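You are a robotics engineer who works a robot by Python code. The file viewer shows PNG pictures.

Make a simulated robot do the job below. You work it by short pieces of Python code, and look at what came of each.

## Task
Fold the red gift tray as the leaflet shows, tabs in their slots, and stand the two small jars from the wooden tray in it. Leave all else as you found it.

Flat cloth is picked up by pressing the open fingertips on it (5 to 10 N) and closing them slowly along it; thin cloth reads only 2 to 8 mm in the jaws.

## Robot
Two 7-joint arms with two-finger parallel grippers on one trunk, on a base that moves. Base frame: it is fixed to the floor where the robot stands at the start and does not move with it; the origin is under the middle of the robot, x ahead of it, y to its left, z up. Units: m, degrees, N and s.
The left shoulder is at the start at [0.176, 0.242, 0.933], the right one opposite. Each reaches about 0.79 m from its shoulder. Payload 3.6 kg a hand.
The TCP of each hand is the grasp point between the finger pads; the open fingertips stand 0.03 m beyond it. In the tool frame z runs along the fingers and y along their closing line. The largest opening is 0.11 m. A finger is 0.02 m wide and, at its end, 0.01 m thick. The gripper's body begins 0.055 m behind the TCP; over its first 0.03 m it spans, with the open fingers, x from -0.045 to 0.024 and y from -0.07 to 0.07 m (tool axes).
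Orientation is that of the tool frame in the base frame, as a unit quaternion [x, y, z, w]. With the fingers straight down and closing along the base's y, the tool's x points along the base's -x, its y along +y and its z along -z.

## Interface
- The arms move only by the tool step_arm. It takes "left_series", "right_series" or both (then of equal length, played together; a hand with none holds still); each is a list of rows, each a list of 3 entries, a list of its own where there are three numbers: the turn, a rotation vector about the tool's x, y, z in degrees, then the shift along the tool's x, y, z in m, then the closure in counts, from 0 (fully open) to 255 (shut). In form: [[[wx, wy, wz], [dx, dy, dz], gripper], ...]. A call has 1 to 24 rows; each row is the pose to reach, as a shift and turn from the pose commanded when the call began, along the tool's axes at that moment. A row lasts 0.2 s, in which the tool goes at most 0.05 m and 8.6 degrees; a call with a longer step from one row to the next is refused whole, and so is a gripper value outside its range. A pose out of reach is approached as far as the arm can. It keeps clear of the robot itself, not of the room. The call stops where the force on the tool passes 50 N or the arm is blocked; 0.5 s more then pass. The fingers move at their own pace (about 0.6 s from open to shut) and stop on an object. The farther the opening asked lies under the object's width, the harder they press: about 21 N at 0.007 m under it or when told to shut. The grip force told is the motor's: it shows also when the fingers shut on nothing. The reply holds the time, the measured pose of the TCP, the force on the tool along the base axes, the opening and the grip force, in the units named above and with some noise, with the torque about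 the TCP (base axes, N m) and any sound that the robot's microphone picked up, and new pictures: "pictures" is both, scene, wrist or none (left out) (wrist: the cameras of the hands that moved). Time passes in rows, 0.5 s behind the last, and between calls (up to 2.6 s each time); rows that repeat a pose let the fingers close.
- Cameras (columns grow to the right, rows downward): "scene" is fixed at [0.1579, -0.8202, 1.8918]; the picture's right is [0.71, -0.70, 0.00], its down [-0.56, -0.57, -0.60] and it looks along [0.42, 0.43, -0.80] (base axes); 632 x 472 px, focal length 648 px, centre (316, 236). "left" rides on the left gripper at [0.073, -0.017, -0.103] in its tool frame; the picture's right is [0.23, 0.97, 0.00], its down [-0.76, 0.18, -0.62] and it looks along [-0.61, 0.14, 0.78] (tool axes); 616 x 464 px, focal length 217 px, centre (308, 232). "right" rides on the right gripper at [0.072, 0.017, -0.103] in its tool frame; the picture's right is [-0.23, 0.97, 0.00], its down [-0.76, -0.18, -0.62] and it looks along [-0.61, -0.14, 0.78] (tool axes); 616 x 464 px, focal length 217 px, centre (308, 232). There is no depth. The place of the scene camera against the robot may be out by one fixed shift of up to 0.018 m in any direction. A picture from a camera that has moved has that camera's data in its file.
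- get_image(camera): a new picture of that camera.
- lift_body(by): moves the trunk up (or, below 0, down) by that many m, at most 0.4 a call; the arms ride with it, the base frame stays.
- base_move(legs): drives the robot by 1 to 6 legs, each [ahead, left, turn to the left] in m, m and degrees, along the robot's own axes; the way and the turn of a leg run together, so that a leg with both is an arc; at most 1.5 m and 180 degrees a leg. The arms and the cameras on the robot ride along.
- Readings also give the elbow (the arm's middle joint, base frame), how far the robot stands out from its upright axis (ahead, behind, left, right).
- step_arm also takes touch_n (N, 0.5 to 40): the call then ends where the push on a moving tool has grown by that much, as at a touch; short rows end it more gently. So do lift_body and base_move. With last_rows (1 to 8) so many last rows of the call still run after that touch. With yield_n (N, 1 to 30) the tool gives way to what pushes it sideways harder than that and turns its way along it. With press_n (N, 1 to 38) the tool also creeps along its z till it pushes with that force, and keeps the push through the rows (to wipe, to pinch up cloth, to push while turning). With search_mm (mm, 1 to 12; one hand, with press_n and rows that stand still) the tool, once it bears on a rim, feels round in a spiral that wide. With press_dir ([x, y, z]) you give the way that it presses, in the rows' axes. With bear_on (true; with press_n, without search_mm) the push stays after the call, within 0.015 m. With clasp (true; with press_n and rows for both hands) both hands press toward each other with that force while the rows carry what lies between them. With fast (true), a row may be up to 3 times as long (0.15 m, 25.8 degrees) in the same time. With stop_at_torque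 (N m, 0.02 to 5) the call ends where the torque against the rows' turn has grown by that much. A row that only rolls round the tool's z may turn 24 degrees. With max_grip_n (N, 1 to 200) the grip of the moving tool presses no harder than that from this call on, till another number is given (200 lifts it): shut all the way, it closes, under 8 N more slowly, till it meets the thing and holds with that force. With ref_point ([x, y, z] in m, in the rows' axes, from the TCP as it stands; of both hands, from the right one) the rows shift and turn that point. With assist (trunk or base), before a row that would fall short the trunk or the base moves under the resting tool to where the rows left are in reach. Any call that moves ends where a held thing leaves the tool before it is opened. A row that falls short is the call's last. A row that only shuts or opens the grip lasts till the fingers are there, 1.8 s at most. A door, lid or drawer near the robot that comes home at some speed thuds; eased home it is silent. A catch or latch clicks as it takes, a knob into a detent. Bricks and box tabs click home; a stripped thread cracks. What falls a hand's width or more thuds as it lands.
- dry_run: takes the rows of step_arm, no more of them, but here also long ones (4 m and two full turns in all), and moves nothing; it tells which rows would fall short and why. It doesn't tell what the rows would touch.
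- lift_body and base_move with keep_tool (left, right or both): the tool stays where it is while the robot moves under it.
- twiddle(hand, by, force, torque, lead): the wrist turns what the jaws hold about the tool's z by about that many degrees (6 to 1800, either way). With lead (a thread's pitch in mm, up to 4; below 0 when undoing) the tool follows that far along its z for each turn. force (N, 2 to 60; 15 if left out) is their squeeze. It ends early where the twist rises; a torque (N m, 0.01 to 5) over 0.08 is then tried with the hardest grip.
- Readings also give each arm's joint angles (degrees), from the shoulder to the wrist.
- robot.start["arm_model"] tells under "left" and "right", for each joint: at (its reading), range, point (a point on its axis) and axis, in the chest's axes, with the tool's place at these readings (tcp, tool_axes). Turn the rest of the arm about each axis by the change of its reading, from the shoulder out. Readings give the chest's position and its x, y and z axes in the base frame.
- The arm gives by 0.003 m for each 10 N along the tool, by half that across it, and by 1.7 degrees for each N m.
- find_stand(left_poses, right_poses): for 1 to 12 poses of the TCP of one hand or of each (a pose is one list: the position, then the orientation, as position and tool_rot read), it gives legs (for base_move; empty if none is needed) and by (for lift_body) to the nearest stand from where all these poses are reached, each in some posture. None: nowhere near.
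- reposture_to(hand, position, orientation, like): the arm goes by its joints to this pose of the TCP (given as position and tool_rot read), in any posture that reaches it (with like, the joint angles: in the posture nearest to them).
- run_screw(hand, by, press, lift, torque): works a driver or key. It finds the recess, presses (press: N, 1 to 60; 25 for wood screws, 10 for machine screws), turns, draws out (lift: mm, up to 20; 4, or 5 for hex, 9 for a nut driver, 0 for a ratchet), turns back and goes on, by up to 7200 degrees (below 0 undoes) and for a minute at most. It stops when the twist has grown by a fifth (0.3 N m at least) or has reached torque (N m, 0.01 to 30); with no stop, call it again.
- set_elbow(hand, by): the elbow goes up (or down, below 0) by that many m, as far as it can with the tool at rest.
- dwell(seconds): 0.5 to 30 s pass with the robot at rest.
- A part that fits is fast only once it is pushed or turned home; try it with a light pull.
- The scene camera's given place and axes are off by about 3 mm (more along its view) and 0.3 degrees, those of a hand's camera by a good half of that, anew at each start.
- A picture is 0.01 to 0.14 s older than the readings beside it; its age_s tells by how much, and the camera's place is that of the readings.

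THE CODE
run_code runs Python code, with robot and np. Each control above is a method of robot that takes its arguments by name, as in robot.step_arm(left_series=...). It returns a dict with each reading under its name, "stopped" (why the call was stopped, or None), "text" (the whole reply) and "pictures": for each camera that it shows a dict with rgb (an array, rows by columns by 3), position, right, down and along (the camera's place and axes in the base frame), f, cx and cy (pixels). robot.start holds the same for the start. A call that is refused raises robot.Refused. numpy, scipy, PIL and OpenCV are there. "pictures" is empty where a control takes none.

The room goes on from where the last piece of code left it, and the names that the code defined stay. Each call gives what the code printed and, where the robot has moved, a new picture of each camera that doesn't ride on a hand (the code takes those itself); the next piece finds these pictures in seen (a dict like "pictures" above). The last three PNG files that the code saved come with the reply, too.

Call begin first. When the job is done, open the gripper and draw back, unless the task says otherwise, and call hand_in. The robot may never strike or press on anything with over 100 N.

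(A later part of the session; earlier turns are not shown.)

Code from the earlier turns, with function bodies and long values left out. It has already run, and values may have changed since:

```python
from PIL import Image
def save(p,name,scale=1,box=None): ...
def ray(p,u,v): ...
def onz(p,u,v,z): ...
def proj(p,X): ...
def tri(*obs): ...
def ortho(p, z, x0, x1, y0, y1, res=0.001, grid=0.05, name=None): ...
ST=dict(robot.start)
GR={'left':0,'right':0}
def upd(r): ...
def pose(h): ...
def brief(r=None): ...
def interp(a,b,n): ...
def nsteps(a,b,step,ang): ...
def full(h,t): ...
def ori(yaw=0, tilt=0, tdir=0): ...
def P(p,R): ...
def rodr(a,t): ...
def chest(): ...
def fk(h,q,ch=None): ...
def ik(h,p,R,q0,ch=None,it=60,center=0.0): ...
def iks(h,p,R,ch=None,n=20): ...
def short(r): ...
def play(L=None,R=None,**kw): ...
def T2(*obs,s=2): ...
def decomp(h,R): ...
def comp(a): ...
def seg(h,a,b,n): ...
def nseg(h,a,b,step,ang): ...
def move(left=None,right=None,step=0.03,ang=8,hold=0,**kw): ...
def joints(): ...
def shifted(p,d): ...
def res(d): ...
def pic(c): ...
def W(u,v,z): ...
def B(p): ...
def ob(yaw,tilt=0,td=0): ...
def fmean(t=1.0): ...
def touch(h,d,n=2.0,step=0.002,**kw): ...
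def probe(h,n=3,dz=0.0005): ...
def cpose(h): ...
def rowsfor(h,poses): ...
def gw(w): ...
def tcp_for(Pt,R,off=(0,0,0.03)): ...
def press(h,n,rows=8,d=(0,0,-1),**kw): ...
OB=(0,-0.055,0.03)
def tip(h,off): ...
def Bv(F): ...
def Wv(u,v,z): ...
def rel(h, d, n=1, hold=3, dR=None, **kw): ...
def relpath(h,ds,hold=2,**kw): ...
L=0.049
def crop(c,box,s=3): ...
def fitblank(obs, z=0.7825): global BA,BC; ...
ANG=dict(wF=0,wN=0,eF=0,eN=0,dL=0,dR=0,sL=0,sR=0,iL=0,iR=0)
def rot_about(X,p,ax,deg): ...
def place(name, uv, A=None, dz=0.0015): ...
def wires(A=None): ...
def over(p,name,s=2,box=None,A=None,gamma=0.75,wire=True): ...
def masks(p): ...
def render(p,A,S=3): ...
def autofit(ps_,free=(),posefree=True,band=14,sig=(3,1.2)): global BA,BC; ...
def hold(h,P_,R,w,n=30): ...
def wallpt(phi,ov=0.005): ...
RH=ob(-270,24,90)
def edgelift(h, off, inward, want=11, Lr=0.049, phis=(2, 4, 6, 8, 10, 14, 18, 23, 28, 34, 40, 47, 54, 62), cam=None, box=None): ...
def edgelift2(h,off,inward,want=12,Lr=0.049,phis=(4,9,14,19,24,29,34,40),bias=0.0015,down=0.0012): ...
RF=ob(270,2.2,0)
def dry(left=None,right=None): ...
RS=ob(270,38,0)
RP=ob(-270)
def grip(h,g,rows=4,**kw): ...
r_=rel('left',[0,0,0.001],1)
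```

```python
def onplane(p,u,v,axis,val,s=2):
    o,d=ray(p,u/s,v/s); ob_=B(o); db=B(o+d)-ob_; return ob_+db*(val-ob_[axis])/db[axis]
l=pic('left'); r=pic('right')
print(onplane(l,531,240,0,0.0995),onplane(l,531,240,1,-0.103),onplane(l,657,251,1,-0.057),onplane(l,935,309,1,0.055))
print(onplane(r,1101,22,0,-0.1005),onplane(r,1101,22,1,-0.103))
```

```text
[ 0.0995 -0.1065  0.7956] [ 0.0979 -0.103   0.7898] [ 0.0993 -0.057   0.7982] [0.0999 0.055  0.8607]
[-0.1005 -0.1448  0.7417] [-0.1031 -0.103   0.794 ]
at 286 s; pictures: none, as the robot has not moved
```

```python
RP2=ob(-270,7,180)
r_=move(right=(tcp_for(W(-0.04,0.0555+0.003,0.805+0.032),RP2),RP2),ang=3,hold=2)
l=pic('left'); a=over(l,None,2,(0,0,616,300),wire=False)
r_=move(left=(tcp_for(W(0.06,-0.092,0.789),RS,OB),RS,0),step=0.004,touch_n=3); print(tip('left',OB),r_['stopped']); joints()
l=pic('left'); b=over(l,None,2,(0,0,616,300),wire=False)
Image.fromarray(np.vstack([a,b])).save('l.png'); over(pic('right'),'r.png',2,(0,0,616,300),wire=False);
```

```text
[ 0.0605 -0.0937  0.7902] None
  qL [118.6, 16.9, -96.5, 125.6, -163.9, 125.5, 163.4] el [0.6101, 0.2552, 1.0324] 
  qR [124.5, -1.1, -107.8, 46.6, -101.2, 112.8, 87.3] el [0.6096, -0.2586, 1.0622]
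at 289 s; pictures: scene, l.png, r.png
```

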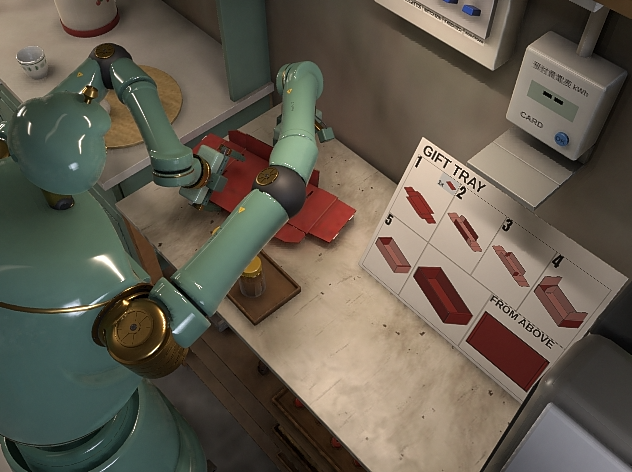

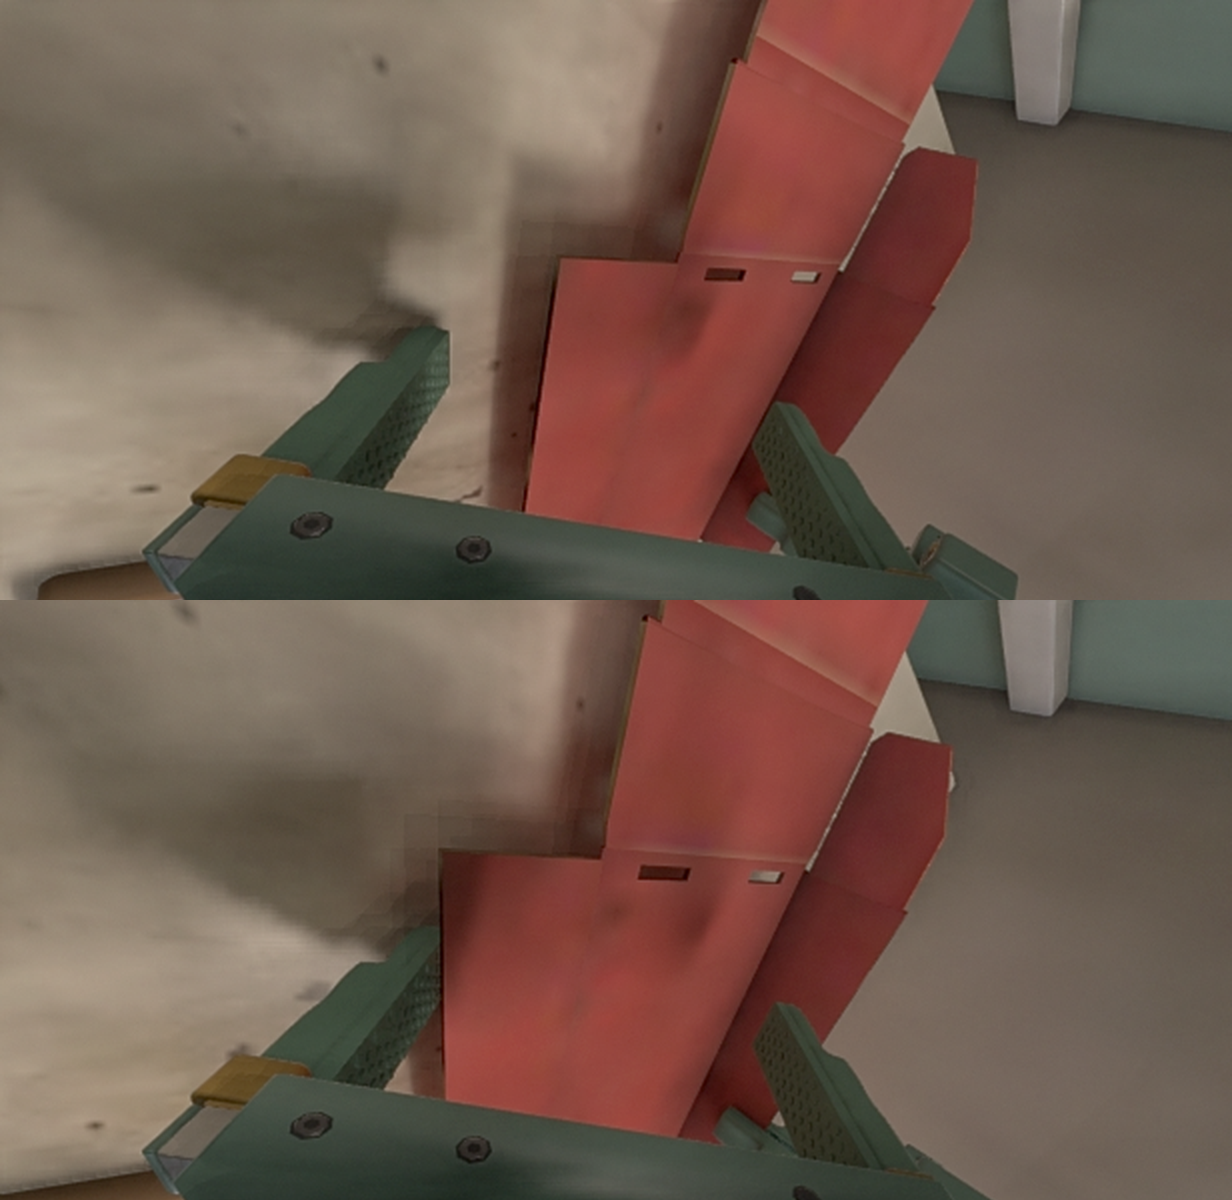

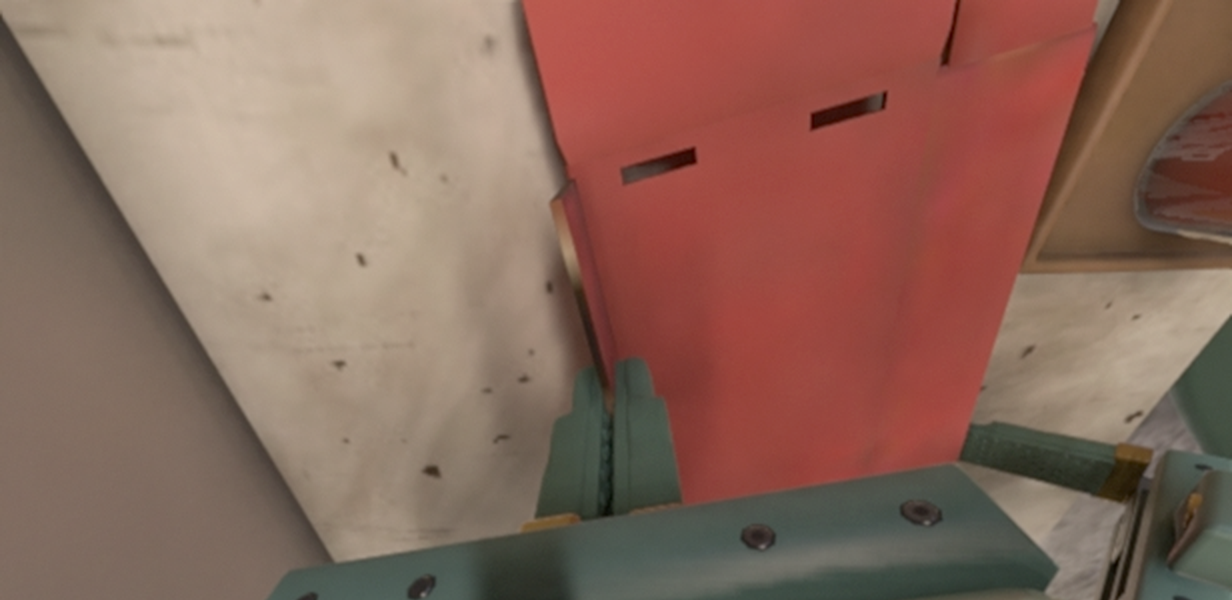

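```python
rel('left',Wv(0,0.005,0),2)
RP3=ob(-270,15,180)
r_=move(right=(tcp_for(W(-0.04,0.0555+0.006,0.8055),RP3),RP3),step=0.004,ang=3,hold=2); brief(r_)
a=over(pic('left'),None,2,(0,0,616,300),wire=False)
r_=grip('right',gw(0.03),5)
b=over(pic('left'),None,2,(0,0,616,300),wire=False)
Image.fromarray(np.vstack([a,b])).save('l.png'); over(pic('right'),'r.png',2,(0,0,616,300),wire=False);
```

```text
t=292.3 stop=None
  l p=[ 0.6714 -0.0033  0.8462] F=[-0.5, 0.2, -0.6] T=[0.0, 0.04, 0.04] w=0.1099 g=0.2
  r p=[ 0.8168 -0.0754  0.8351] F=[1.0, -0.1, -0.9] T=[0.0, 0.0, -0.04] w=0.0022 g=20.6
at 294 s; pictures: scene, l.png, r.png
```

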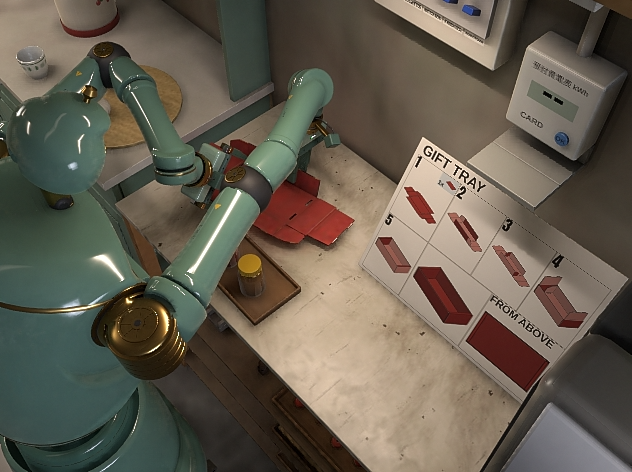

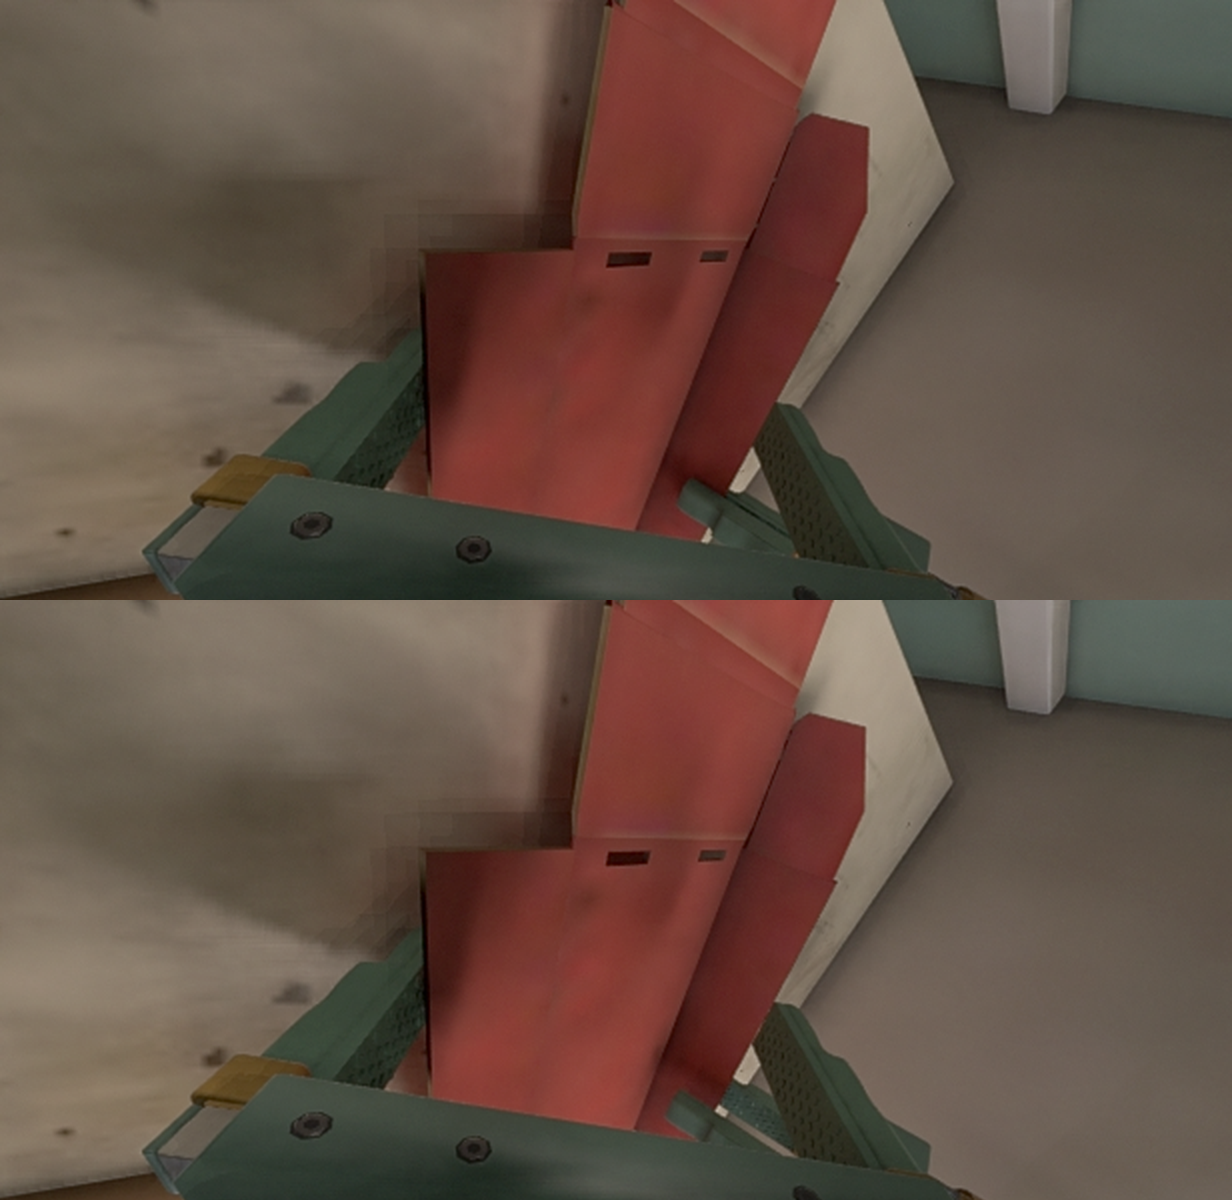

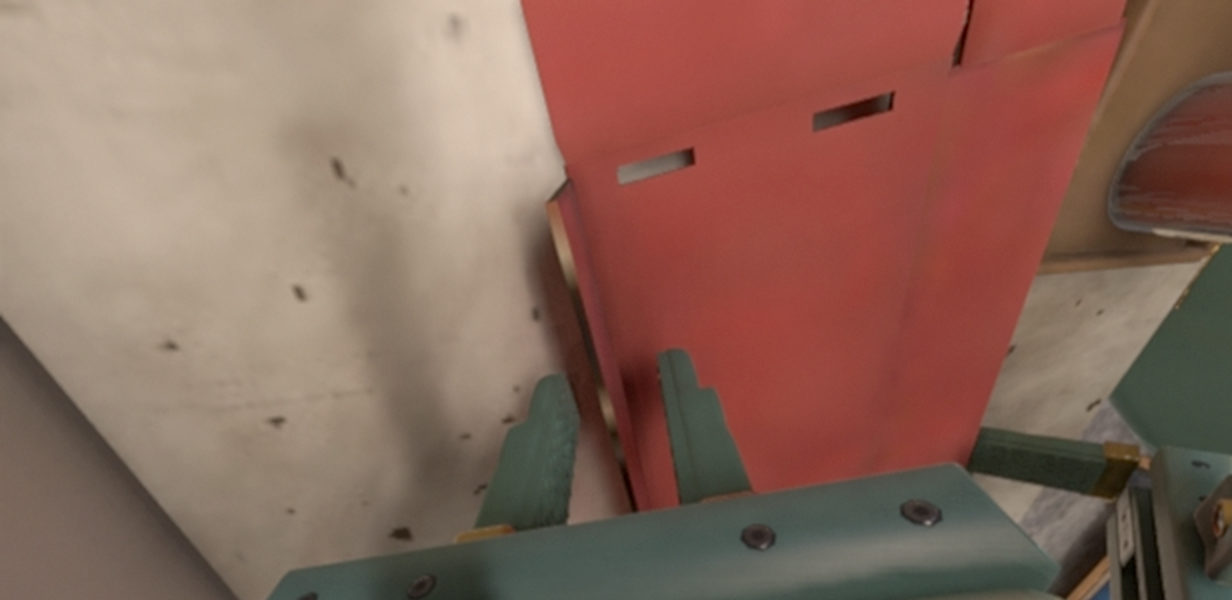

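```python
p,R_=pose('right'); rel('right',-R_.apply([0,0,0.045]),4,hold=0)
RH=ob(-270,24,90)
r_=move(right=(tcp_for(W(-0.035,-0.002,0.85),RH),RH,gw(0.07)),hold=2)
r_=move(right=(tcp_for(W(-0.035,-0.002,0.815),RH),RH),step=0.01)
r_=move(right=(tcp_for(W(-0.035,-0.002,0.789),RH),RH),step=0.002,hold=2); brief(r_)
r_=press('right',32,12,bear_on=True); brief(r_); joints()
ANG['wN']=25; r=pic('right'); l=pic('left'); autofit([r],('wN','wF')); over(r,'r.png',2,(0,0,616,300)); over(l,'l.png',2,(0,0,616,300));
```

```text
t=300.1 stop=None
  l p=[ 0.6703 -0.0024  0.8459] F=[-1.0, -0.1, -2.2] T=[0.06, 0.01, -0.03] w=0.1099 g=0.0
  r p=[ 0.7508 -0.0966  0.8174] F=[1.3, 0.9, 4.8] T=[0.0, 0.1, -0.04] w=0.0693 g=0.1
t=302.7 stop=None
  l p=[ 0.6688 -0.0022  0.8465] F=[-2.1, 0.6, -2.7] T=[0.05, -0.03, -0.04] w=0.1099 g=0.2
  r p=[ 0.7517 -0.0976  0.814 ] F=[4.3, -0.2, 31.9] T=[-0.04, 0.54, 0.04] w=0.0694 g=0.0
  qL [118.6, 17.3, -97.4, 124.7, -163.2, 123.5, 163.8] el [0.6079, 0.2592, 1.0331] 
  qR [104.9, 27.0, -83.6, 86.6, -105.3, 89.6, 110.1] el [0.5936, -0.4105, 0.9729]
BC [ 0.7514 -0.0576] BA 3.45 {'wN': 31.1, 'wF': 99.5} rms 0.198
at 303 s; pictures: scene, r.png, l.png
```

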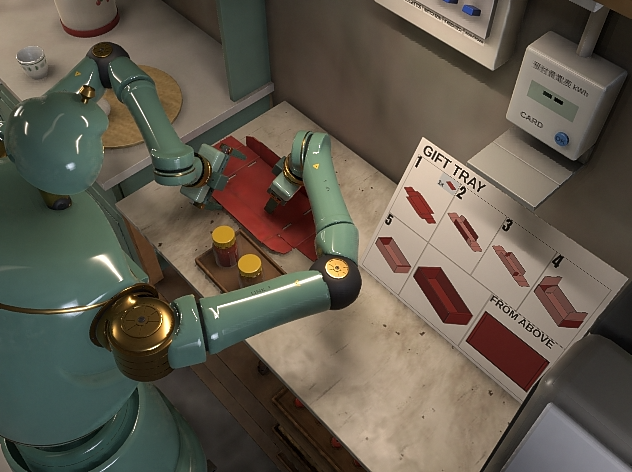

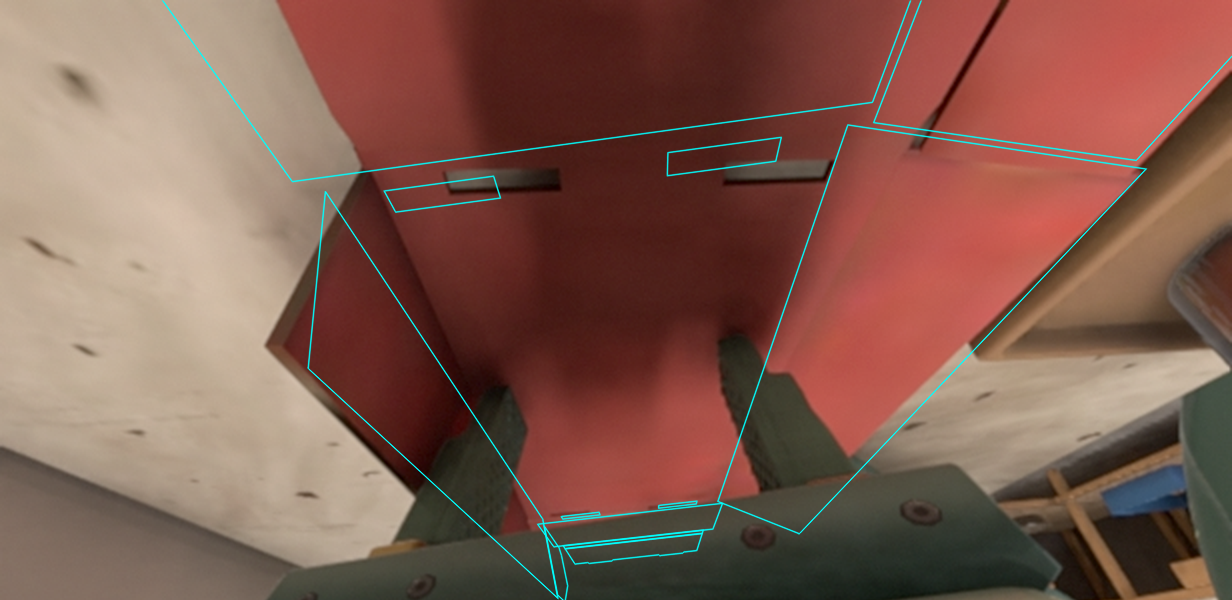

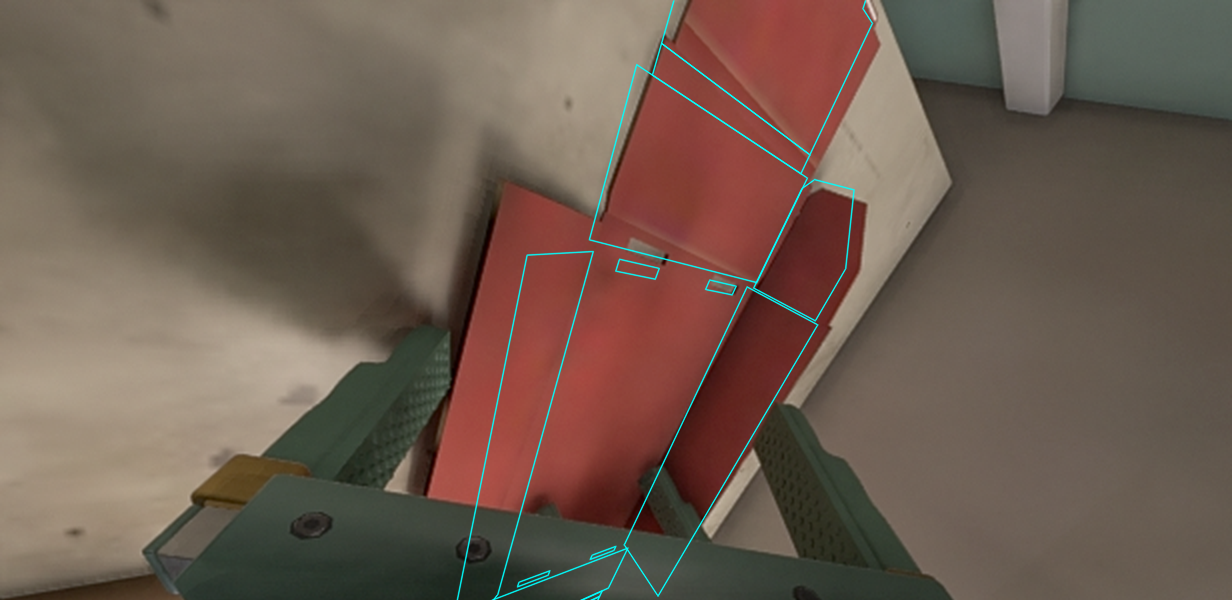

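```python
fitblank([(r,503,180,(-0.0968,0.0296)),(r,778,171,(-0.0968,-0.0296)),(l,648,250,(0.0968,-0.0296)),(l,722,285,(0.0968,0.0296))],z=0.7825)
ANG['wN']=8; ANG['wF']=88; s=pic('scene')
autofit([r],('wN','wF'),posefree=False); autofit([l],('wN','wF'),posefree=False)
print(tip('left',OB),tip('right',(0,0,0.03)))
print(onplane(l,504,181,0,0.0995),onplane(l,504,181,1,-0.103))
over(s,'s.png',5,(170,120,370,290)); over(r,'r.png',2,(0,0,616,300)); over(l,'l.png',2,(0,0,616,300));
```

```text
blank [ 0.7456 -0.0548 -0.9794] res 0.002570628276869394
BC [ 0.7456 -0.0548] BA -0.98 {'wN': 14.7, 'wF': 83.9} rms 0.178
BC [ 0.7456 -0.0548] BA -0.98 {'wN': 12.2, 'wF': 89.2} rms 0.158
[ 0.0465 -0.102   0.789 ] [-0.0305  0.0043  0.7867]
[ 0.0995 -0.0644  0.7252] [ 0.1028 -0.103   0.7974]
at 303 s; pictures: s.png, r.png, l.png
```

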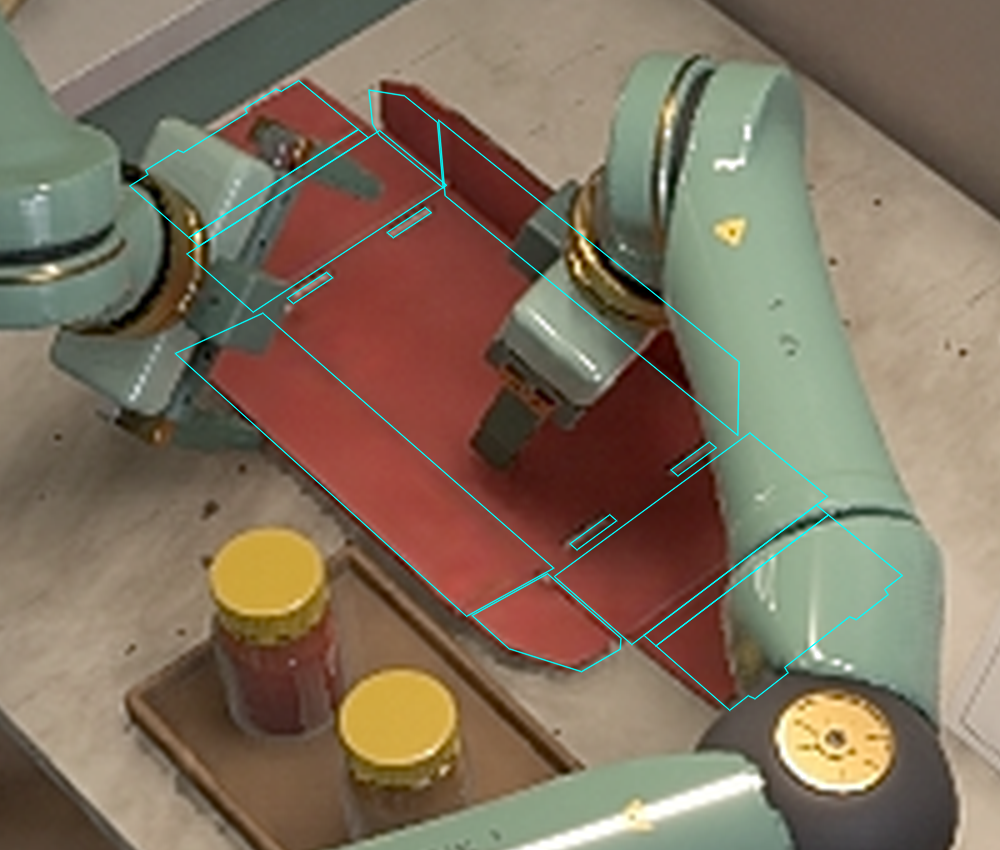

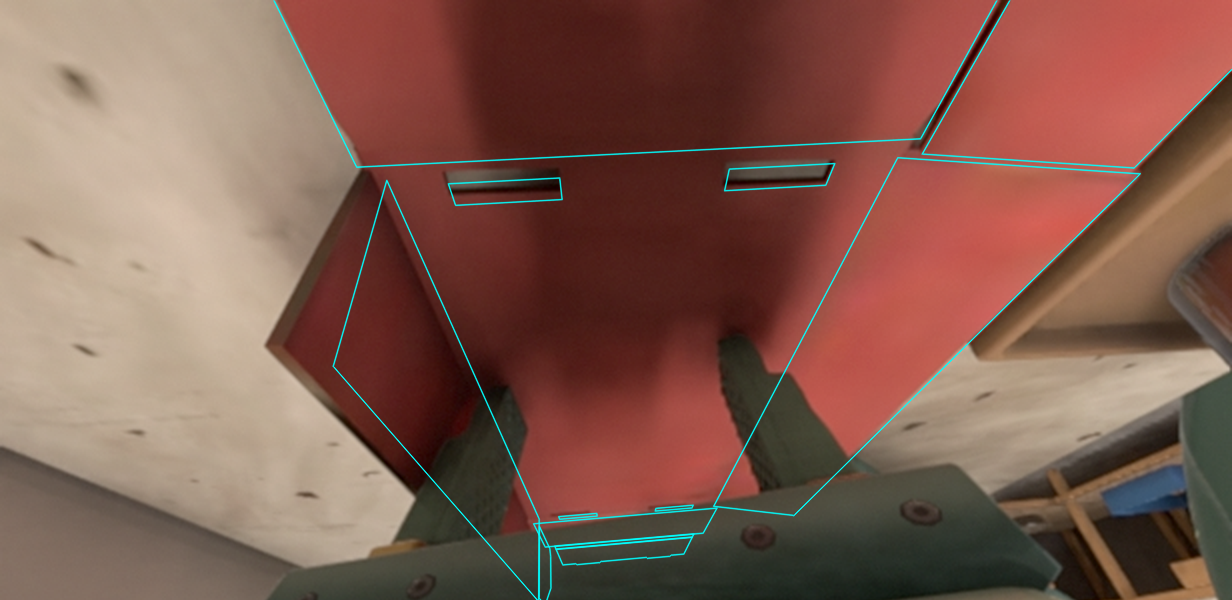

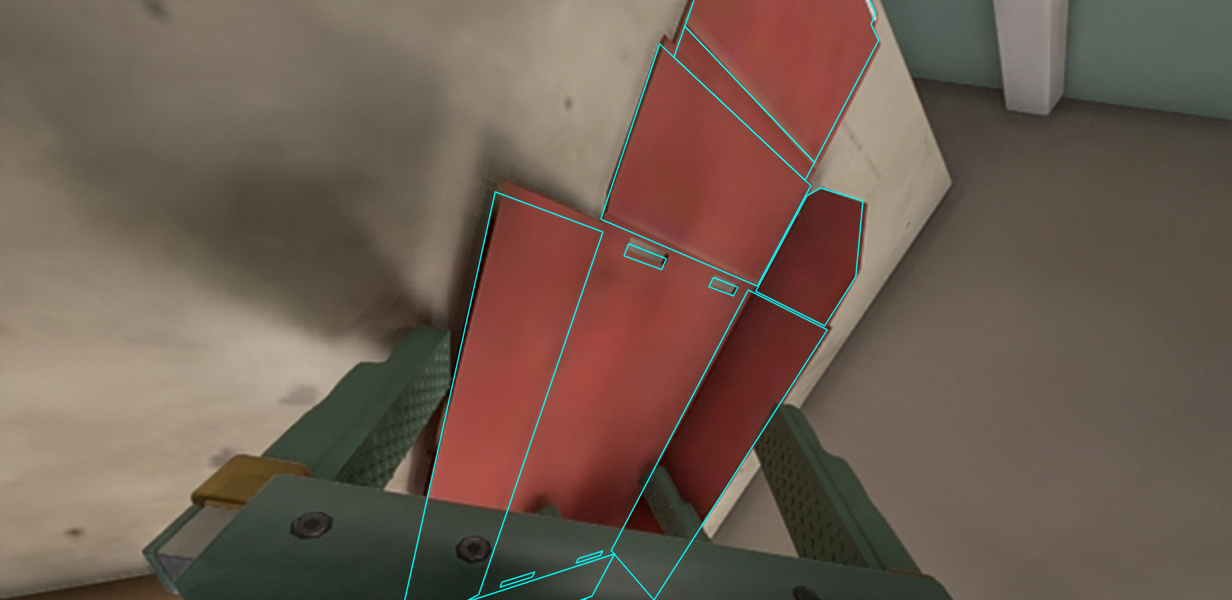

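```python
phi=14.
for nxt,b in((18,0.0012),(24,0.001),(31,0.0008),(39,0.0005),(48,0.0),(58,0.0),(66,0)):
    a0,a1=np.radians([phi,nxt])
    r_=rel('left',Wv(0,L*(np.cos(a0)-np.cos(a1))+b,L*(np.sin(a1)-np.sin(a0))*0.92),2,hold=2); phi=nxt
    print(nxt,tip('left',OB),Bv(r_['left_force']),short(r_))
    if np.linalg.norm(r_['left_force'])>16 or np.linalg.norm(r_['left_force'])<1.2: break
ANG['wN']=phi; r=pic('right'); l=pic('left'); autofit([l],('wN',)); joints()
over(r,'r.png',2,(0,0,616,300)); over(l,'l.png',2,(0,0,616,300));
```

```text
18 [ 0.0466 -0.1008  0.7923] [ 1.  -3.8 -4.3] False
24 [ 0.0478 -0.0991  0.7965] [ 1.1 -4.9 -4.1] False
31 [ 0.0465 -0.0965  0.803 ] [ 0.4 -6.8 -2. ] False
39 [ 0.0466 -0.092   0.8067] [-0.6 -7.1 -1.6] False
48 [ 0.0461 -0.0856  0.8137] [-0.3 -6.3 -1.8] False
58 [ 0.0456 -0.0793  0.8175] [-1.  -6.2 -2. ] False
66 [ 0.0453 -0.073   0.8203] [-1.2 -6.3 -0.5] False
BC [ 0.7446 -0.0539] BA -2.72 {'wN': 66.0} rms 0.118
  qL [120.7, 18.5, -93.7, 118.8, -158.8, 121.5, 157.6] el [0.6061, 0.2656, 1.0493] 
  qR [104.9, 27.0, -83.6, 86.6, -105.3, 89.5, 110.2] el [0.5936, -0.4105, 0.9729]
at 309 s; pictures: scene, r.png, l.png
```

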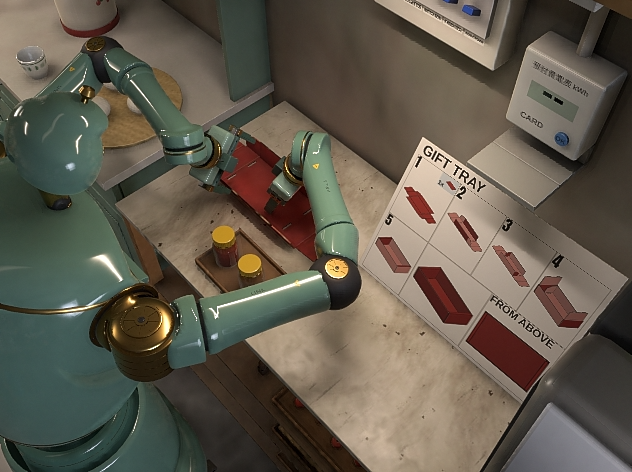

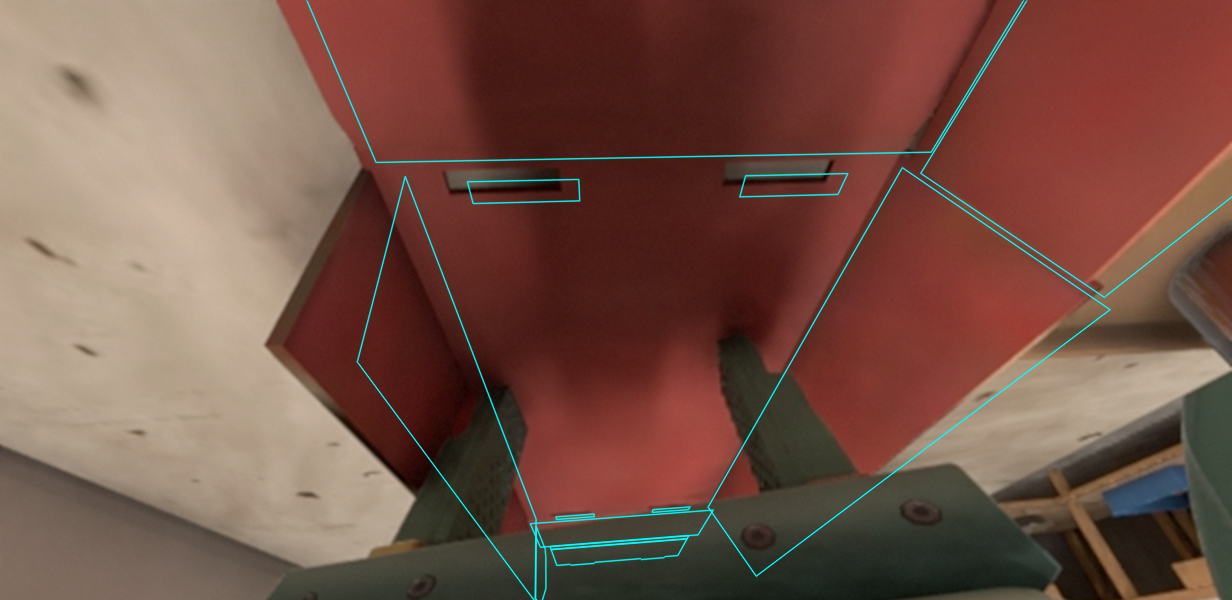

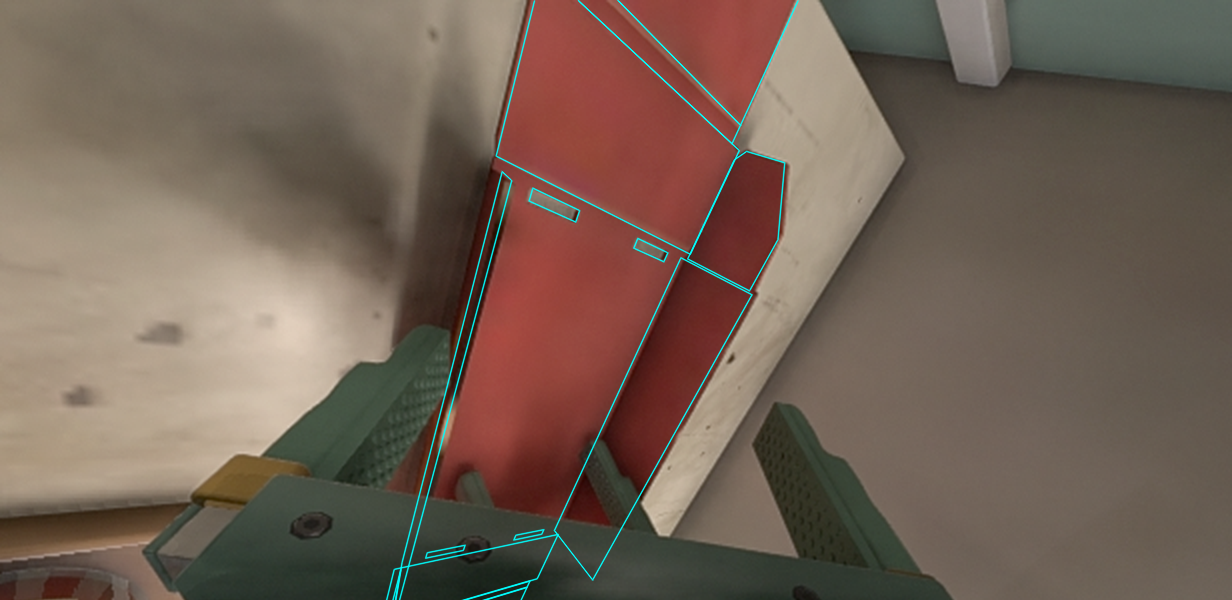

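```python
rel('left',Wv(0,-0.03,-0.003),6,hold=0)
BA=-1.5
RF=ob(270,10,0)
r_=move(left=(tcp_for(W(0.05,-0.11,0.87),RF,OB),RF,0)); 
rel('right',[0,0,0.03],4,hold=0)
RH=ob(-270,24,90)
r_=move(right=(tcp_for(W(-0.06,0.0,0.85),RH),RH,gw(0.03)),hold=2); joints()
ANG['wN']=36; ANG['wF']=86; s=pic('scene'); r=pic('right'); l=pic('left')
autofit([r],('wN','wF')); autofit([s],('wN','wF')); autofit([l],('wN','wF'));
over(s,'s.png',5,(170,120,370,290)); over(r,'r.png',2,(0,0,616,300)); over(l,'l.png',2,(0,0,616,300));
```

```text
qL [118.9, 21.4, -81.1, 105.7, -130.8, 120.9, 131.3] el [0.6015, 0.2798, 1.0469] 
  qR [110.6, 33.7, -80.1, 95.6, -106.4, 93.8, 125.2] el [0.5819, -0.4432, 1.0001]
BC [ 0.7461 -0.0559] BA -2.09 {'wN': 39.0, 'wF': 85.2} rms 0.124
BC [ 0.7454 -0.0489] BA -2.07 {'wN': 38.2, 'wF': 84.7} rms 0.082
BC [ 0.7443 -0.0543] BA -2.35 {'wN': 39.7, 'wF': 85.9} rms 0.065
at 316 s; pictures: scene, s.png, r.png, l.png
```

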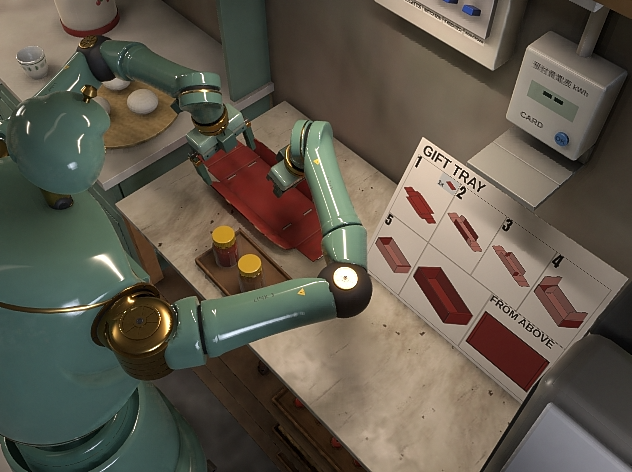

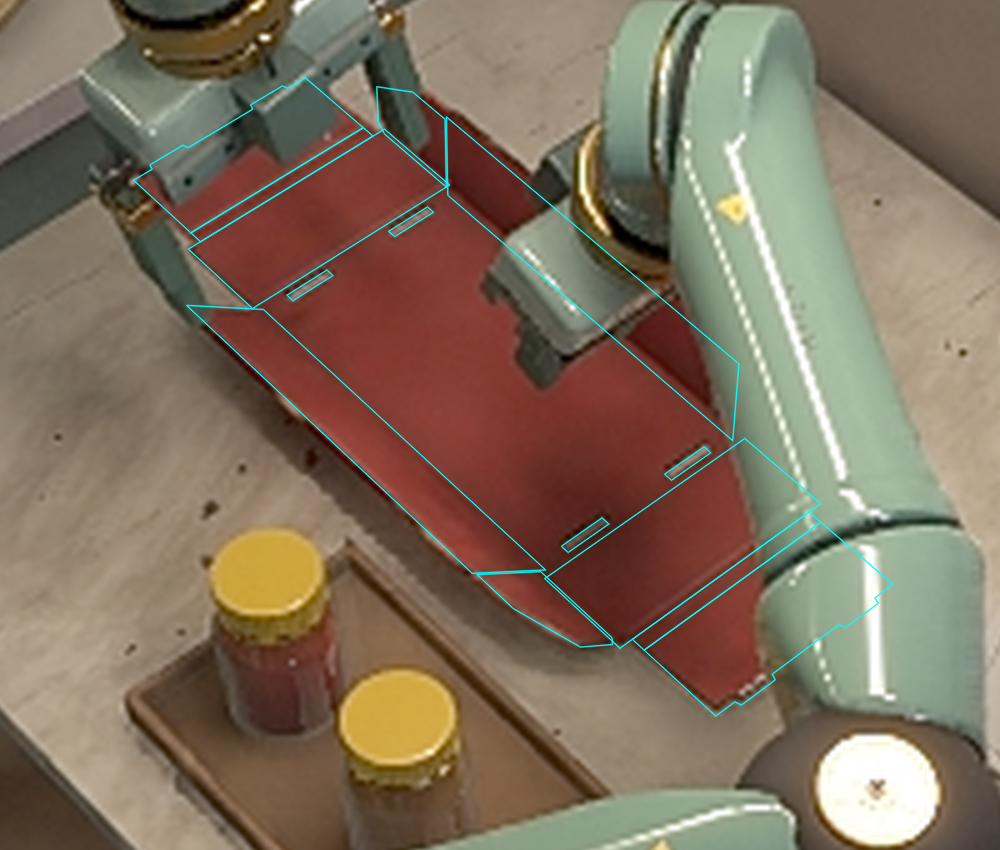

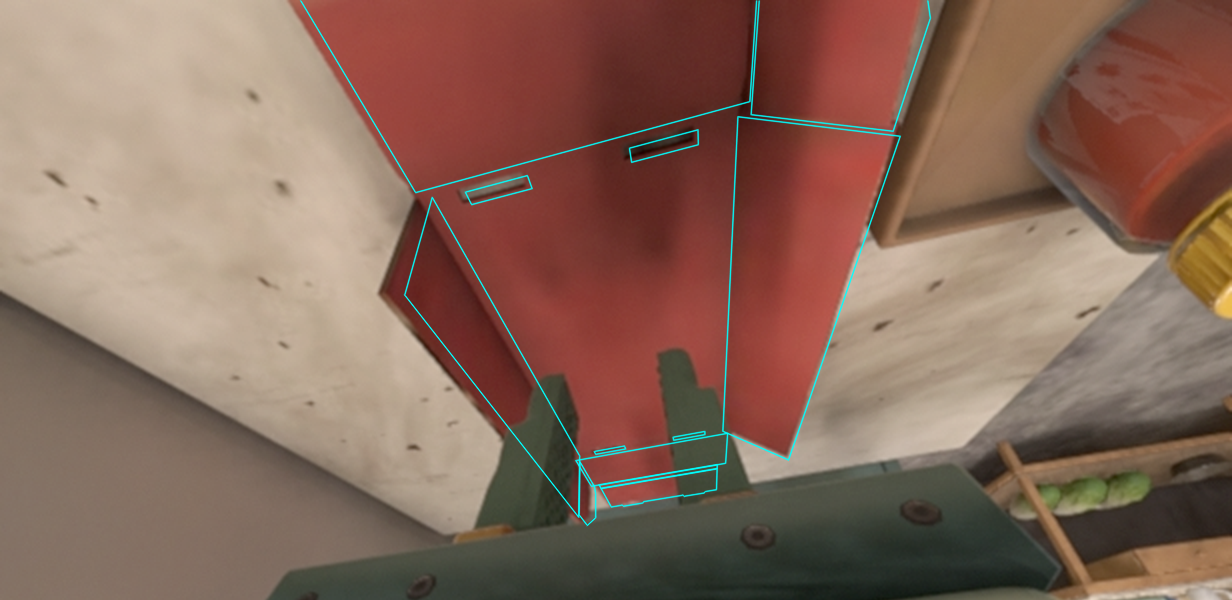

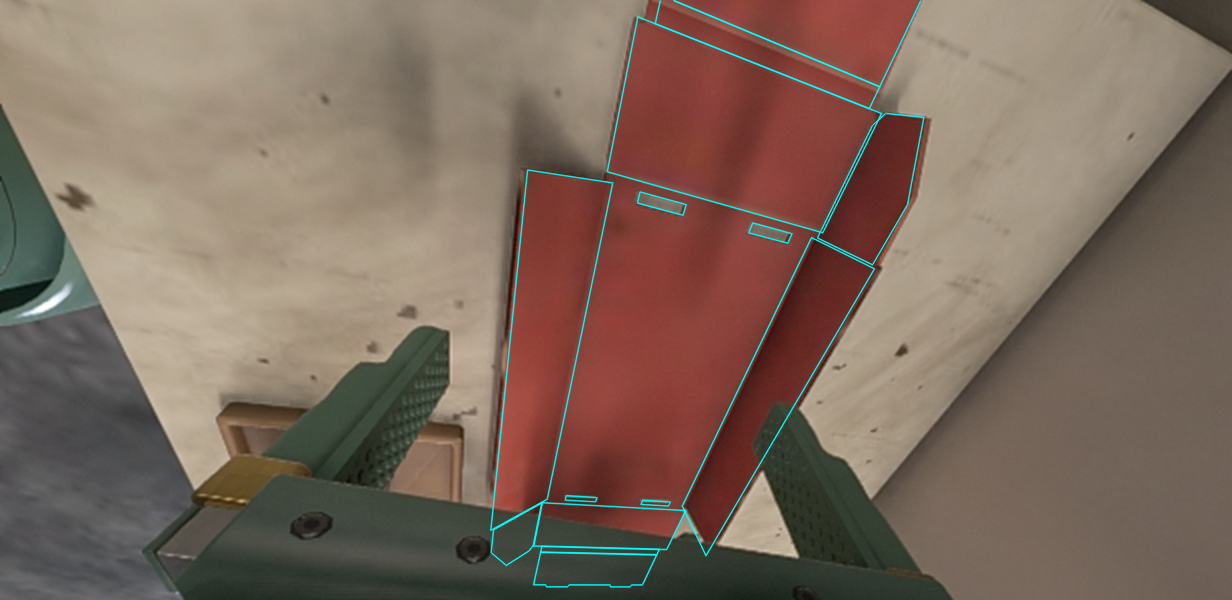

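```python
BC=np.array([0.7450,-0.0545]); BA=-2.2
RH=ob(-270,24,90); RF=ob(270,10,0); U0=0.02
move(right=(tcp_for(W(-0.058,0.019,0.85),RH),RH))
hold('right',W(-0.058,0.019,0.783),RH,0.03,32)
def nearpt(f,ov=0.006): v,z=wallpt(f,ov); return W(U0,-v,z)
move(left=(tcp_for(W(U0+0.01,-0.108,0.84),RF,OB),RF,0))
move(left=(tcp_for(W(U0,-0.104,0.803),RF,OB),RF,0),step=0.01)
for phis in ([38,42,46,50,54,58,62,66,70],[75,80,85,90,95,100,105,110],[114,118,122,126,130]):
    S=[(tcp_for(nearpt(f),RF,OB),RF,0) for f in phis]
    r_=play(L=S+[S[-1]]*3); print(phis[-1],tip('left',OB),Bv(r_['left_force']),Bv(r_['right_force']),r_['stopped'],short(r_))
r=pic('right'); ANG['wN']=128; autofit([r],('wN',),posefree=False); a=over(r,None,2,(0,0,616,300))
r_=move(left=(tcp_for(W(U0,-0.052,0.823),RF,OB),RF),step=0.004)
r_=move(left=(tcp_for(W(U0,-0.078,0.826),RF,OB),RF),step=0.005)
r=pic('right'); l=pic('left'); ANG['wN']=90; autofit([r],('wN','wF'));b=over(r,None,2,(0,0,616,300)); autofit([l],('wN','wF'))
Image.fromarray(np.vstack([a,b])).save('r.png')
over(l,'l.png',2,(0,0,616,300)); 
```

```text
t=323.6 stop=None
  l p=[ 0.6833 -0.0037  0.9101] F=[0.4, -0.3, 0.1] T=[0.02, -0.03, 0.01] w=0.1099 g=0.1
  r p=[ 0.7617 -0.1246  0.8135] F=[1.8, -0.3, 32.2] T=[0.14, 0.2, 0.04] w=0.0296 g=0.1
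70 [ 0.0197 -0.0759  0.8226] [-0.7 -3.8  1.1] [ 0.   3.1 30.4] None False
110 [ 0.0198 -0.0437  0.8231] [ 1.5 -3.5  1.3] [ 0.9  2.  31.4] None False
130 [ 0.0192 -0.03    0.8148] [ 0.  -4.5  3.5] [-0.2  2.4 29.9] None False
BC [ 0.745  -0.0545] BA -2.20 {'wN': 128.0} rms 0.188
BC [ 0.7452 -0.0561] BA -2.05 {'wN': 89.6, 'wF': 85.6} rms 0.240
BC [ 0.744  -0.0534] BA -2.38 {'wN': 89.6, 'wF': 86.0} rms 0.059
at 335 s; pictures: scene, r.png, l.png
```

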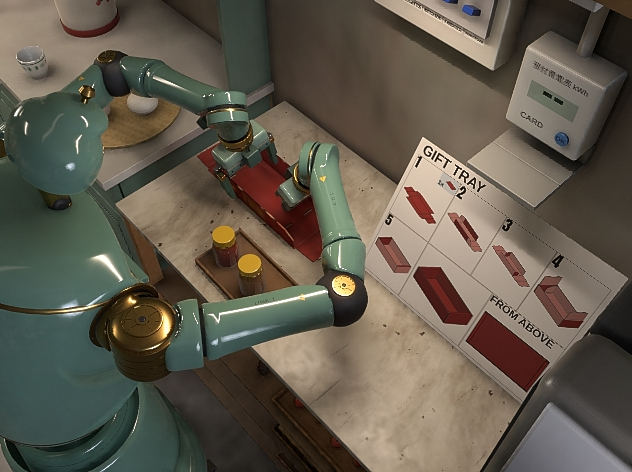

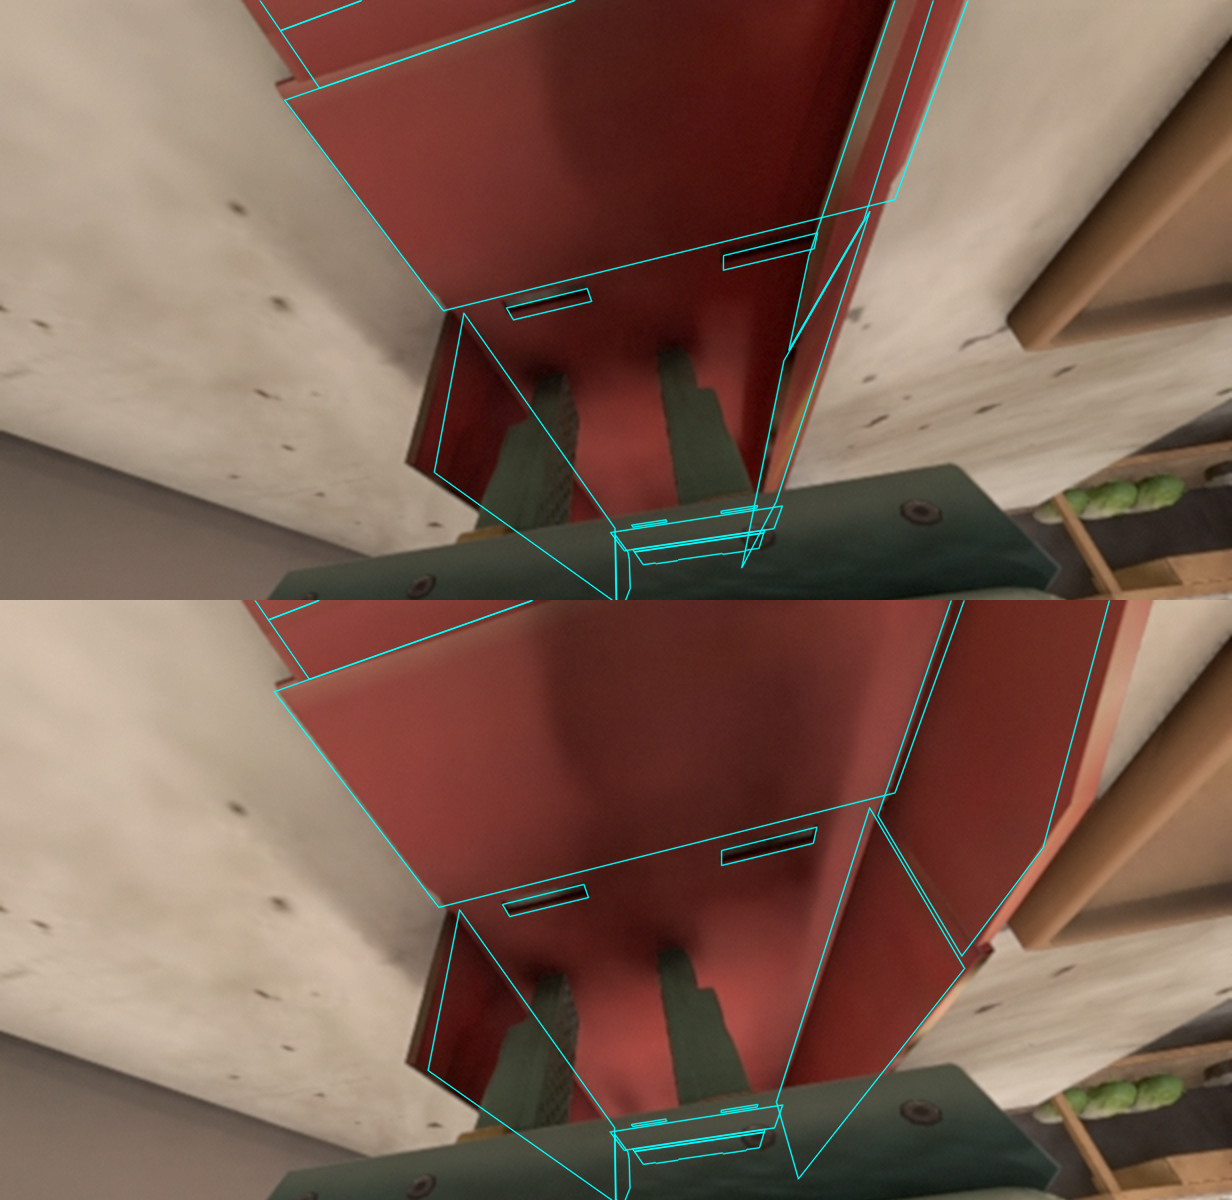

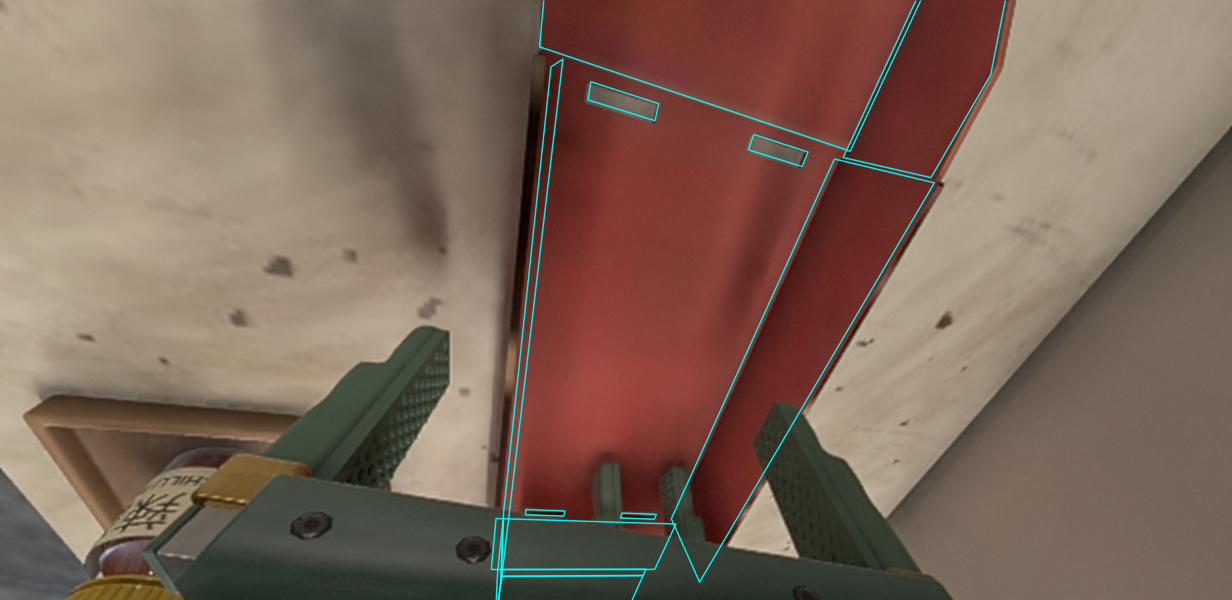

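```python
for i in range(3):
    upd(robot.dwell(seconds=20)); l=pic('left'); r=pic('right'); autofit([l],('wN','wF'),sig=(1.2,)); autofit([r],('wN','wF'),sig=(1.2,))
```

```text
BC [ 0.7438 -0.0531] BA -2.37 {'wN': 90.1, 'wF': 85.9} rms 0.061
BC [ 0.7458 -0.0554] BA -2.40 {'wN': 88.9, 'wF': 86.1} rms 0.251
BC [ 0.7436 -0.0542] BA -2.48 {'wN': 87.1, 'wF': 85.9} rms 0.069
BC [ 0.7438 -0.0565] BA -1.73 {'wN': 89.2, 'wF': 85.3} rms 0.266
BC [ 0.7445 -0.0546] BA -2.32 {'wN': 87.0, 'wF': 86.9} rms 0.063
BC [ 0.7445 -0.0564] BA -2.04 {'wN': 89.2, 'wF': 85.8} rms 0.261
at 395 s; pictures: scene
```

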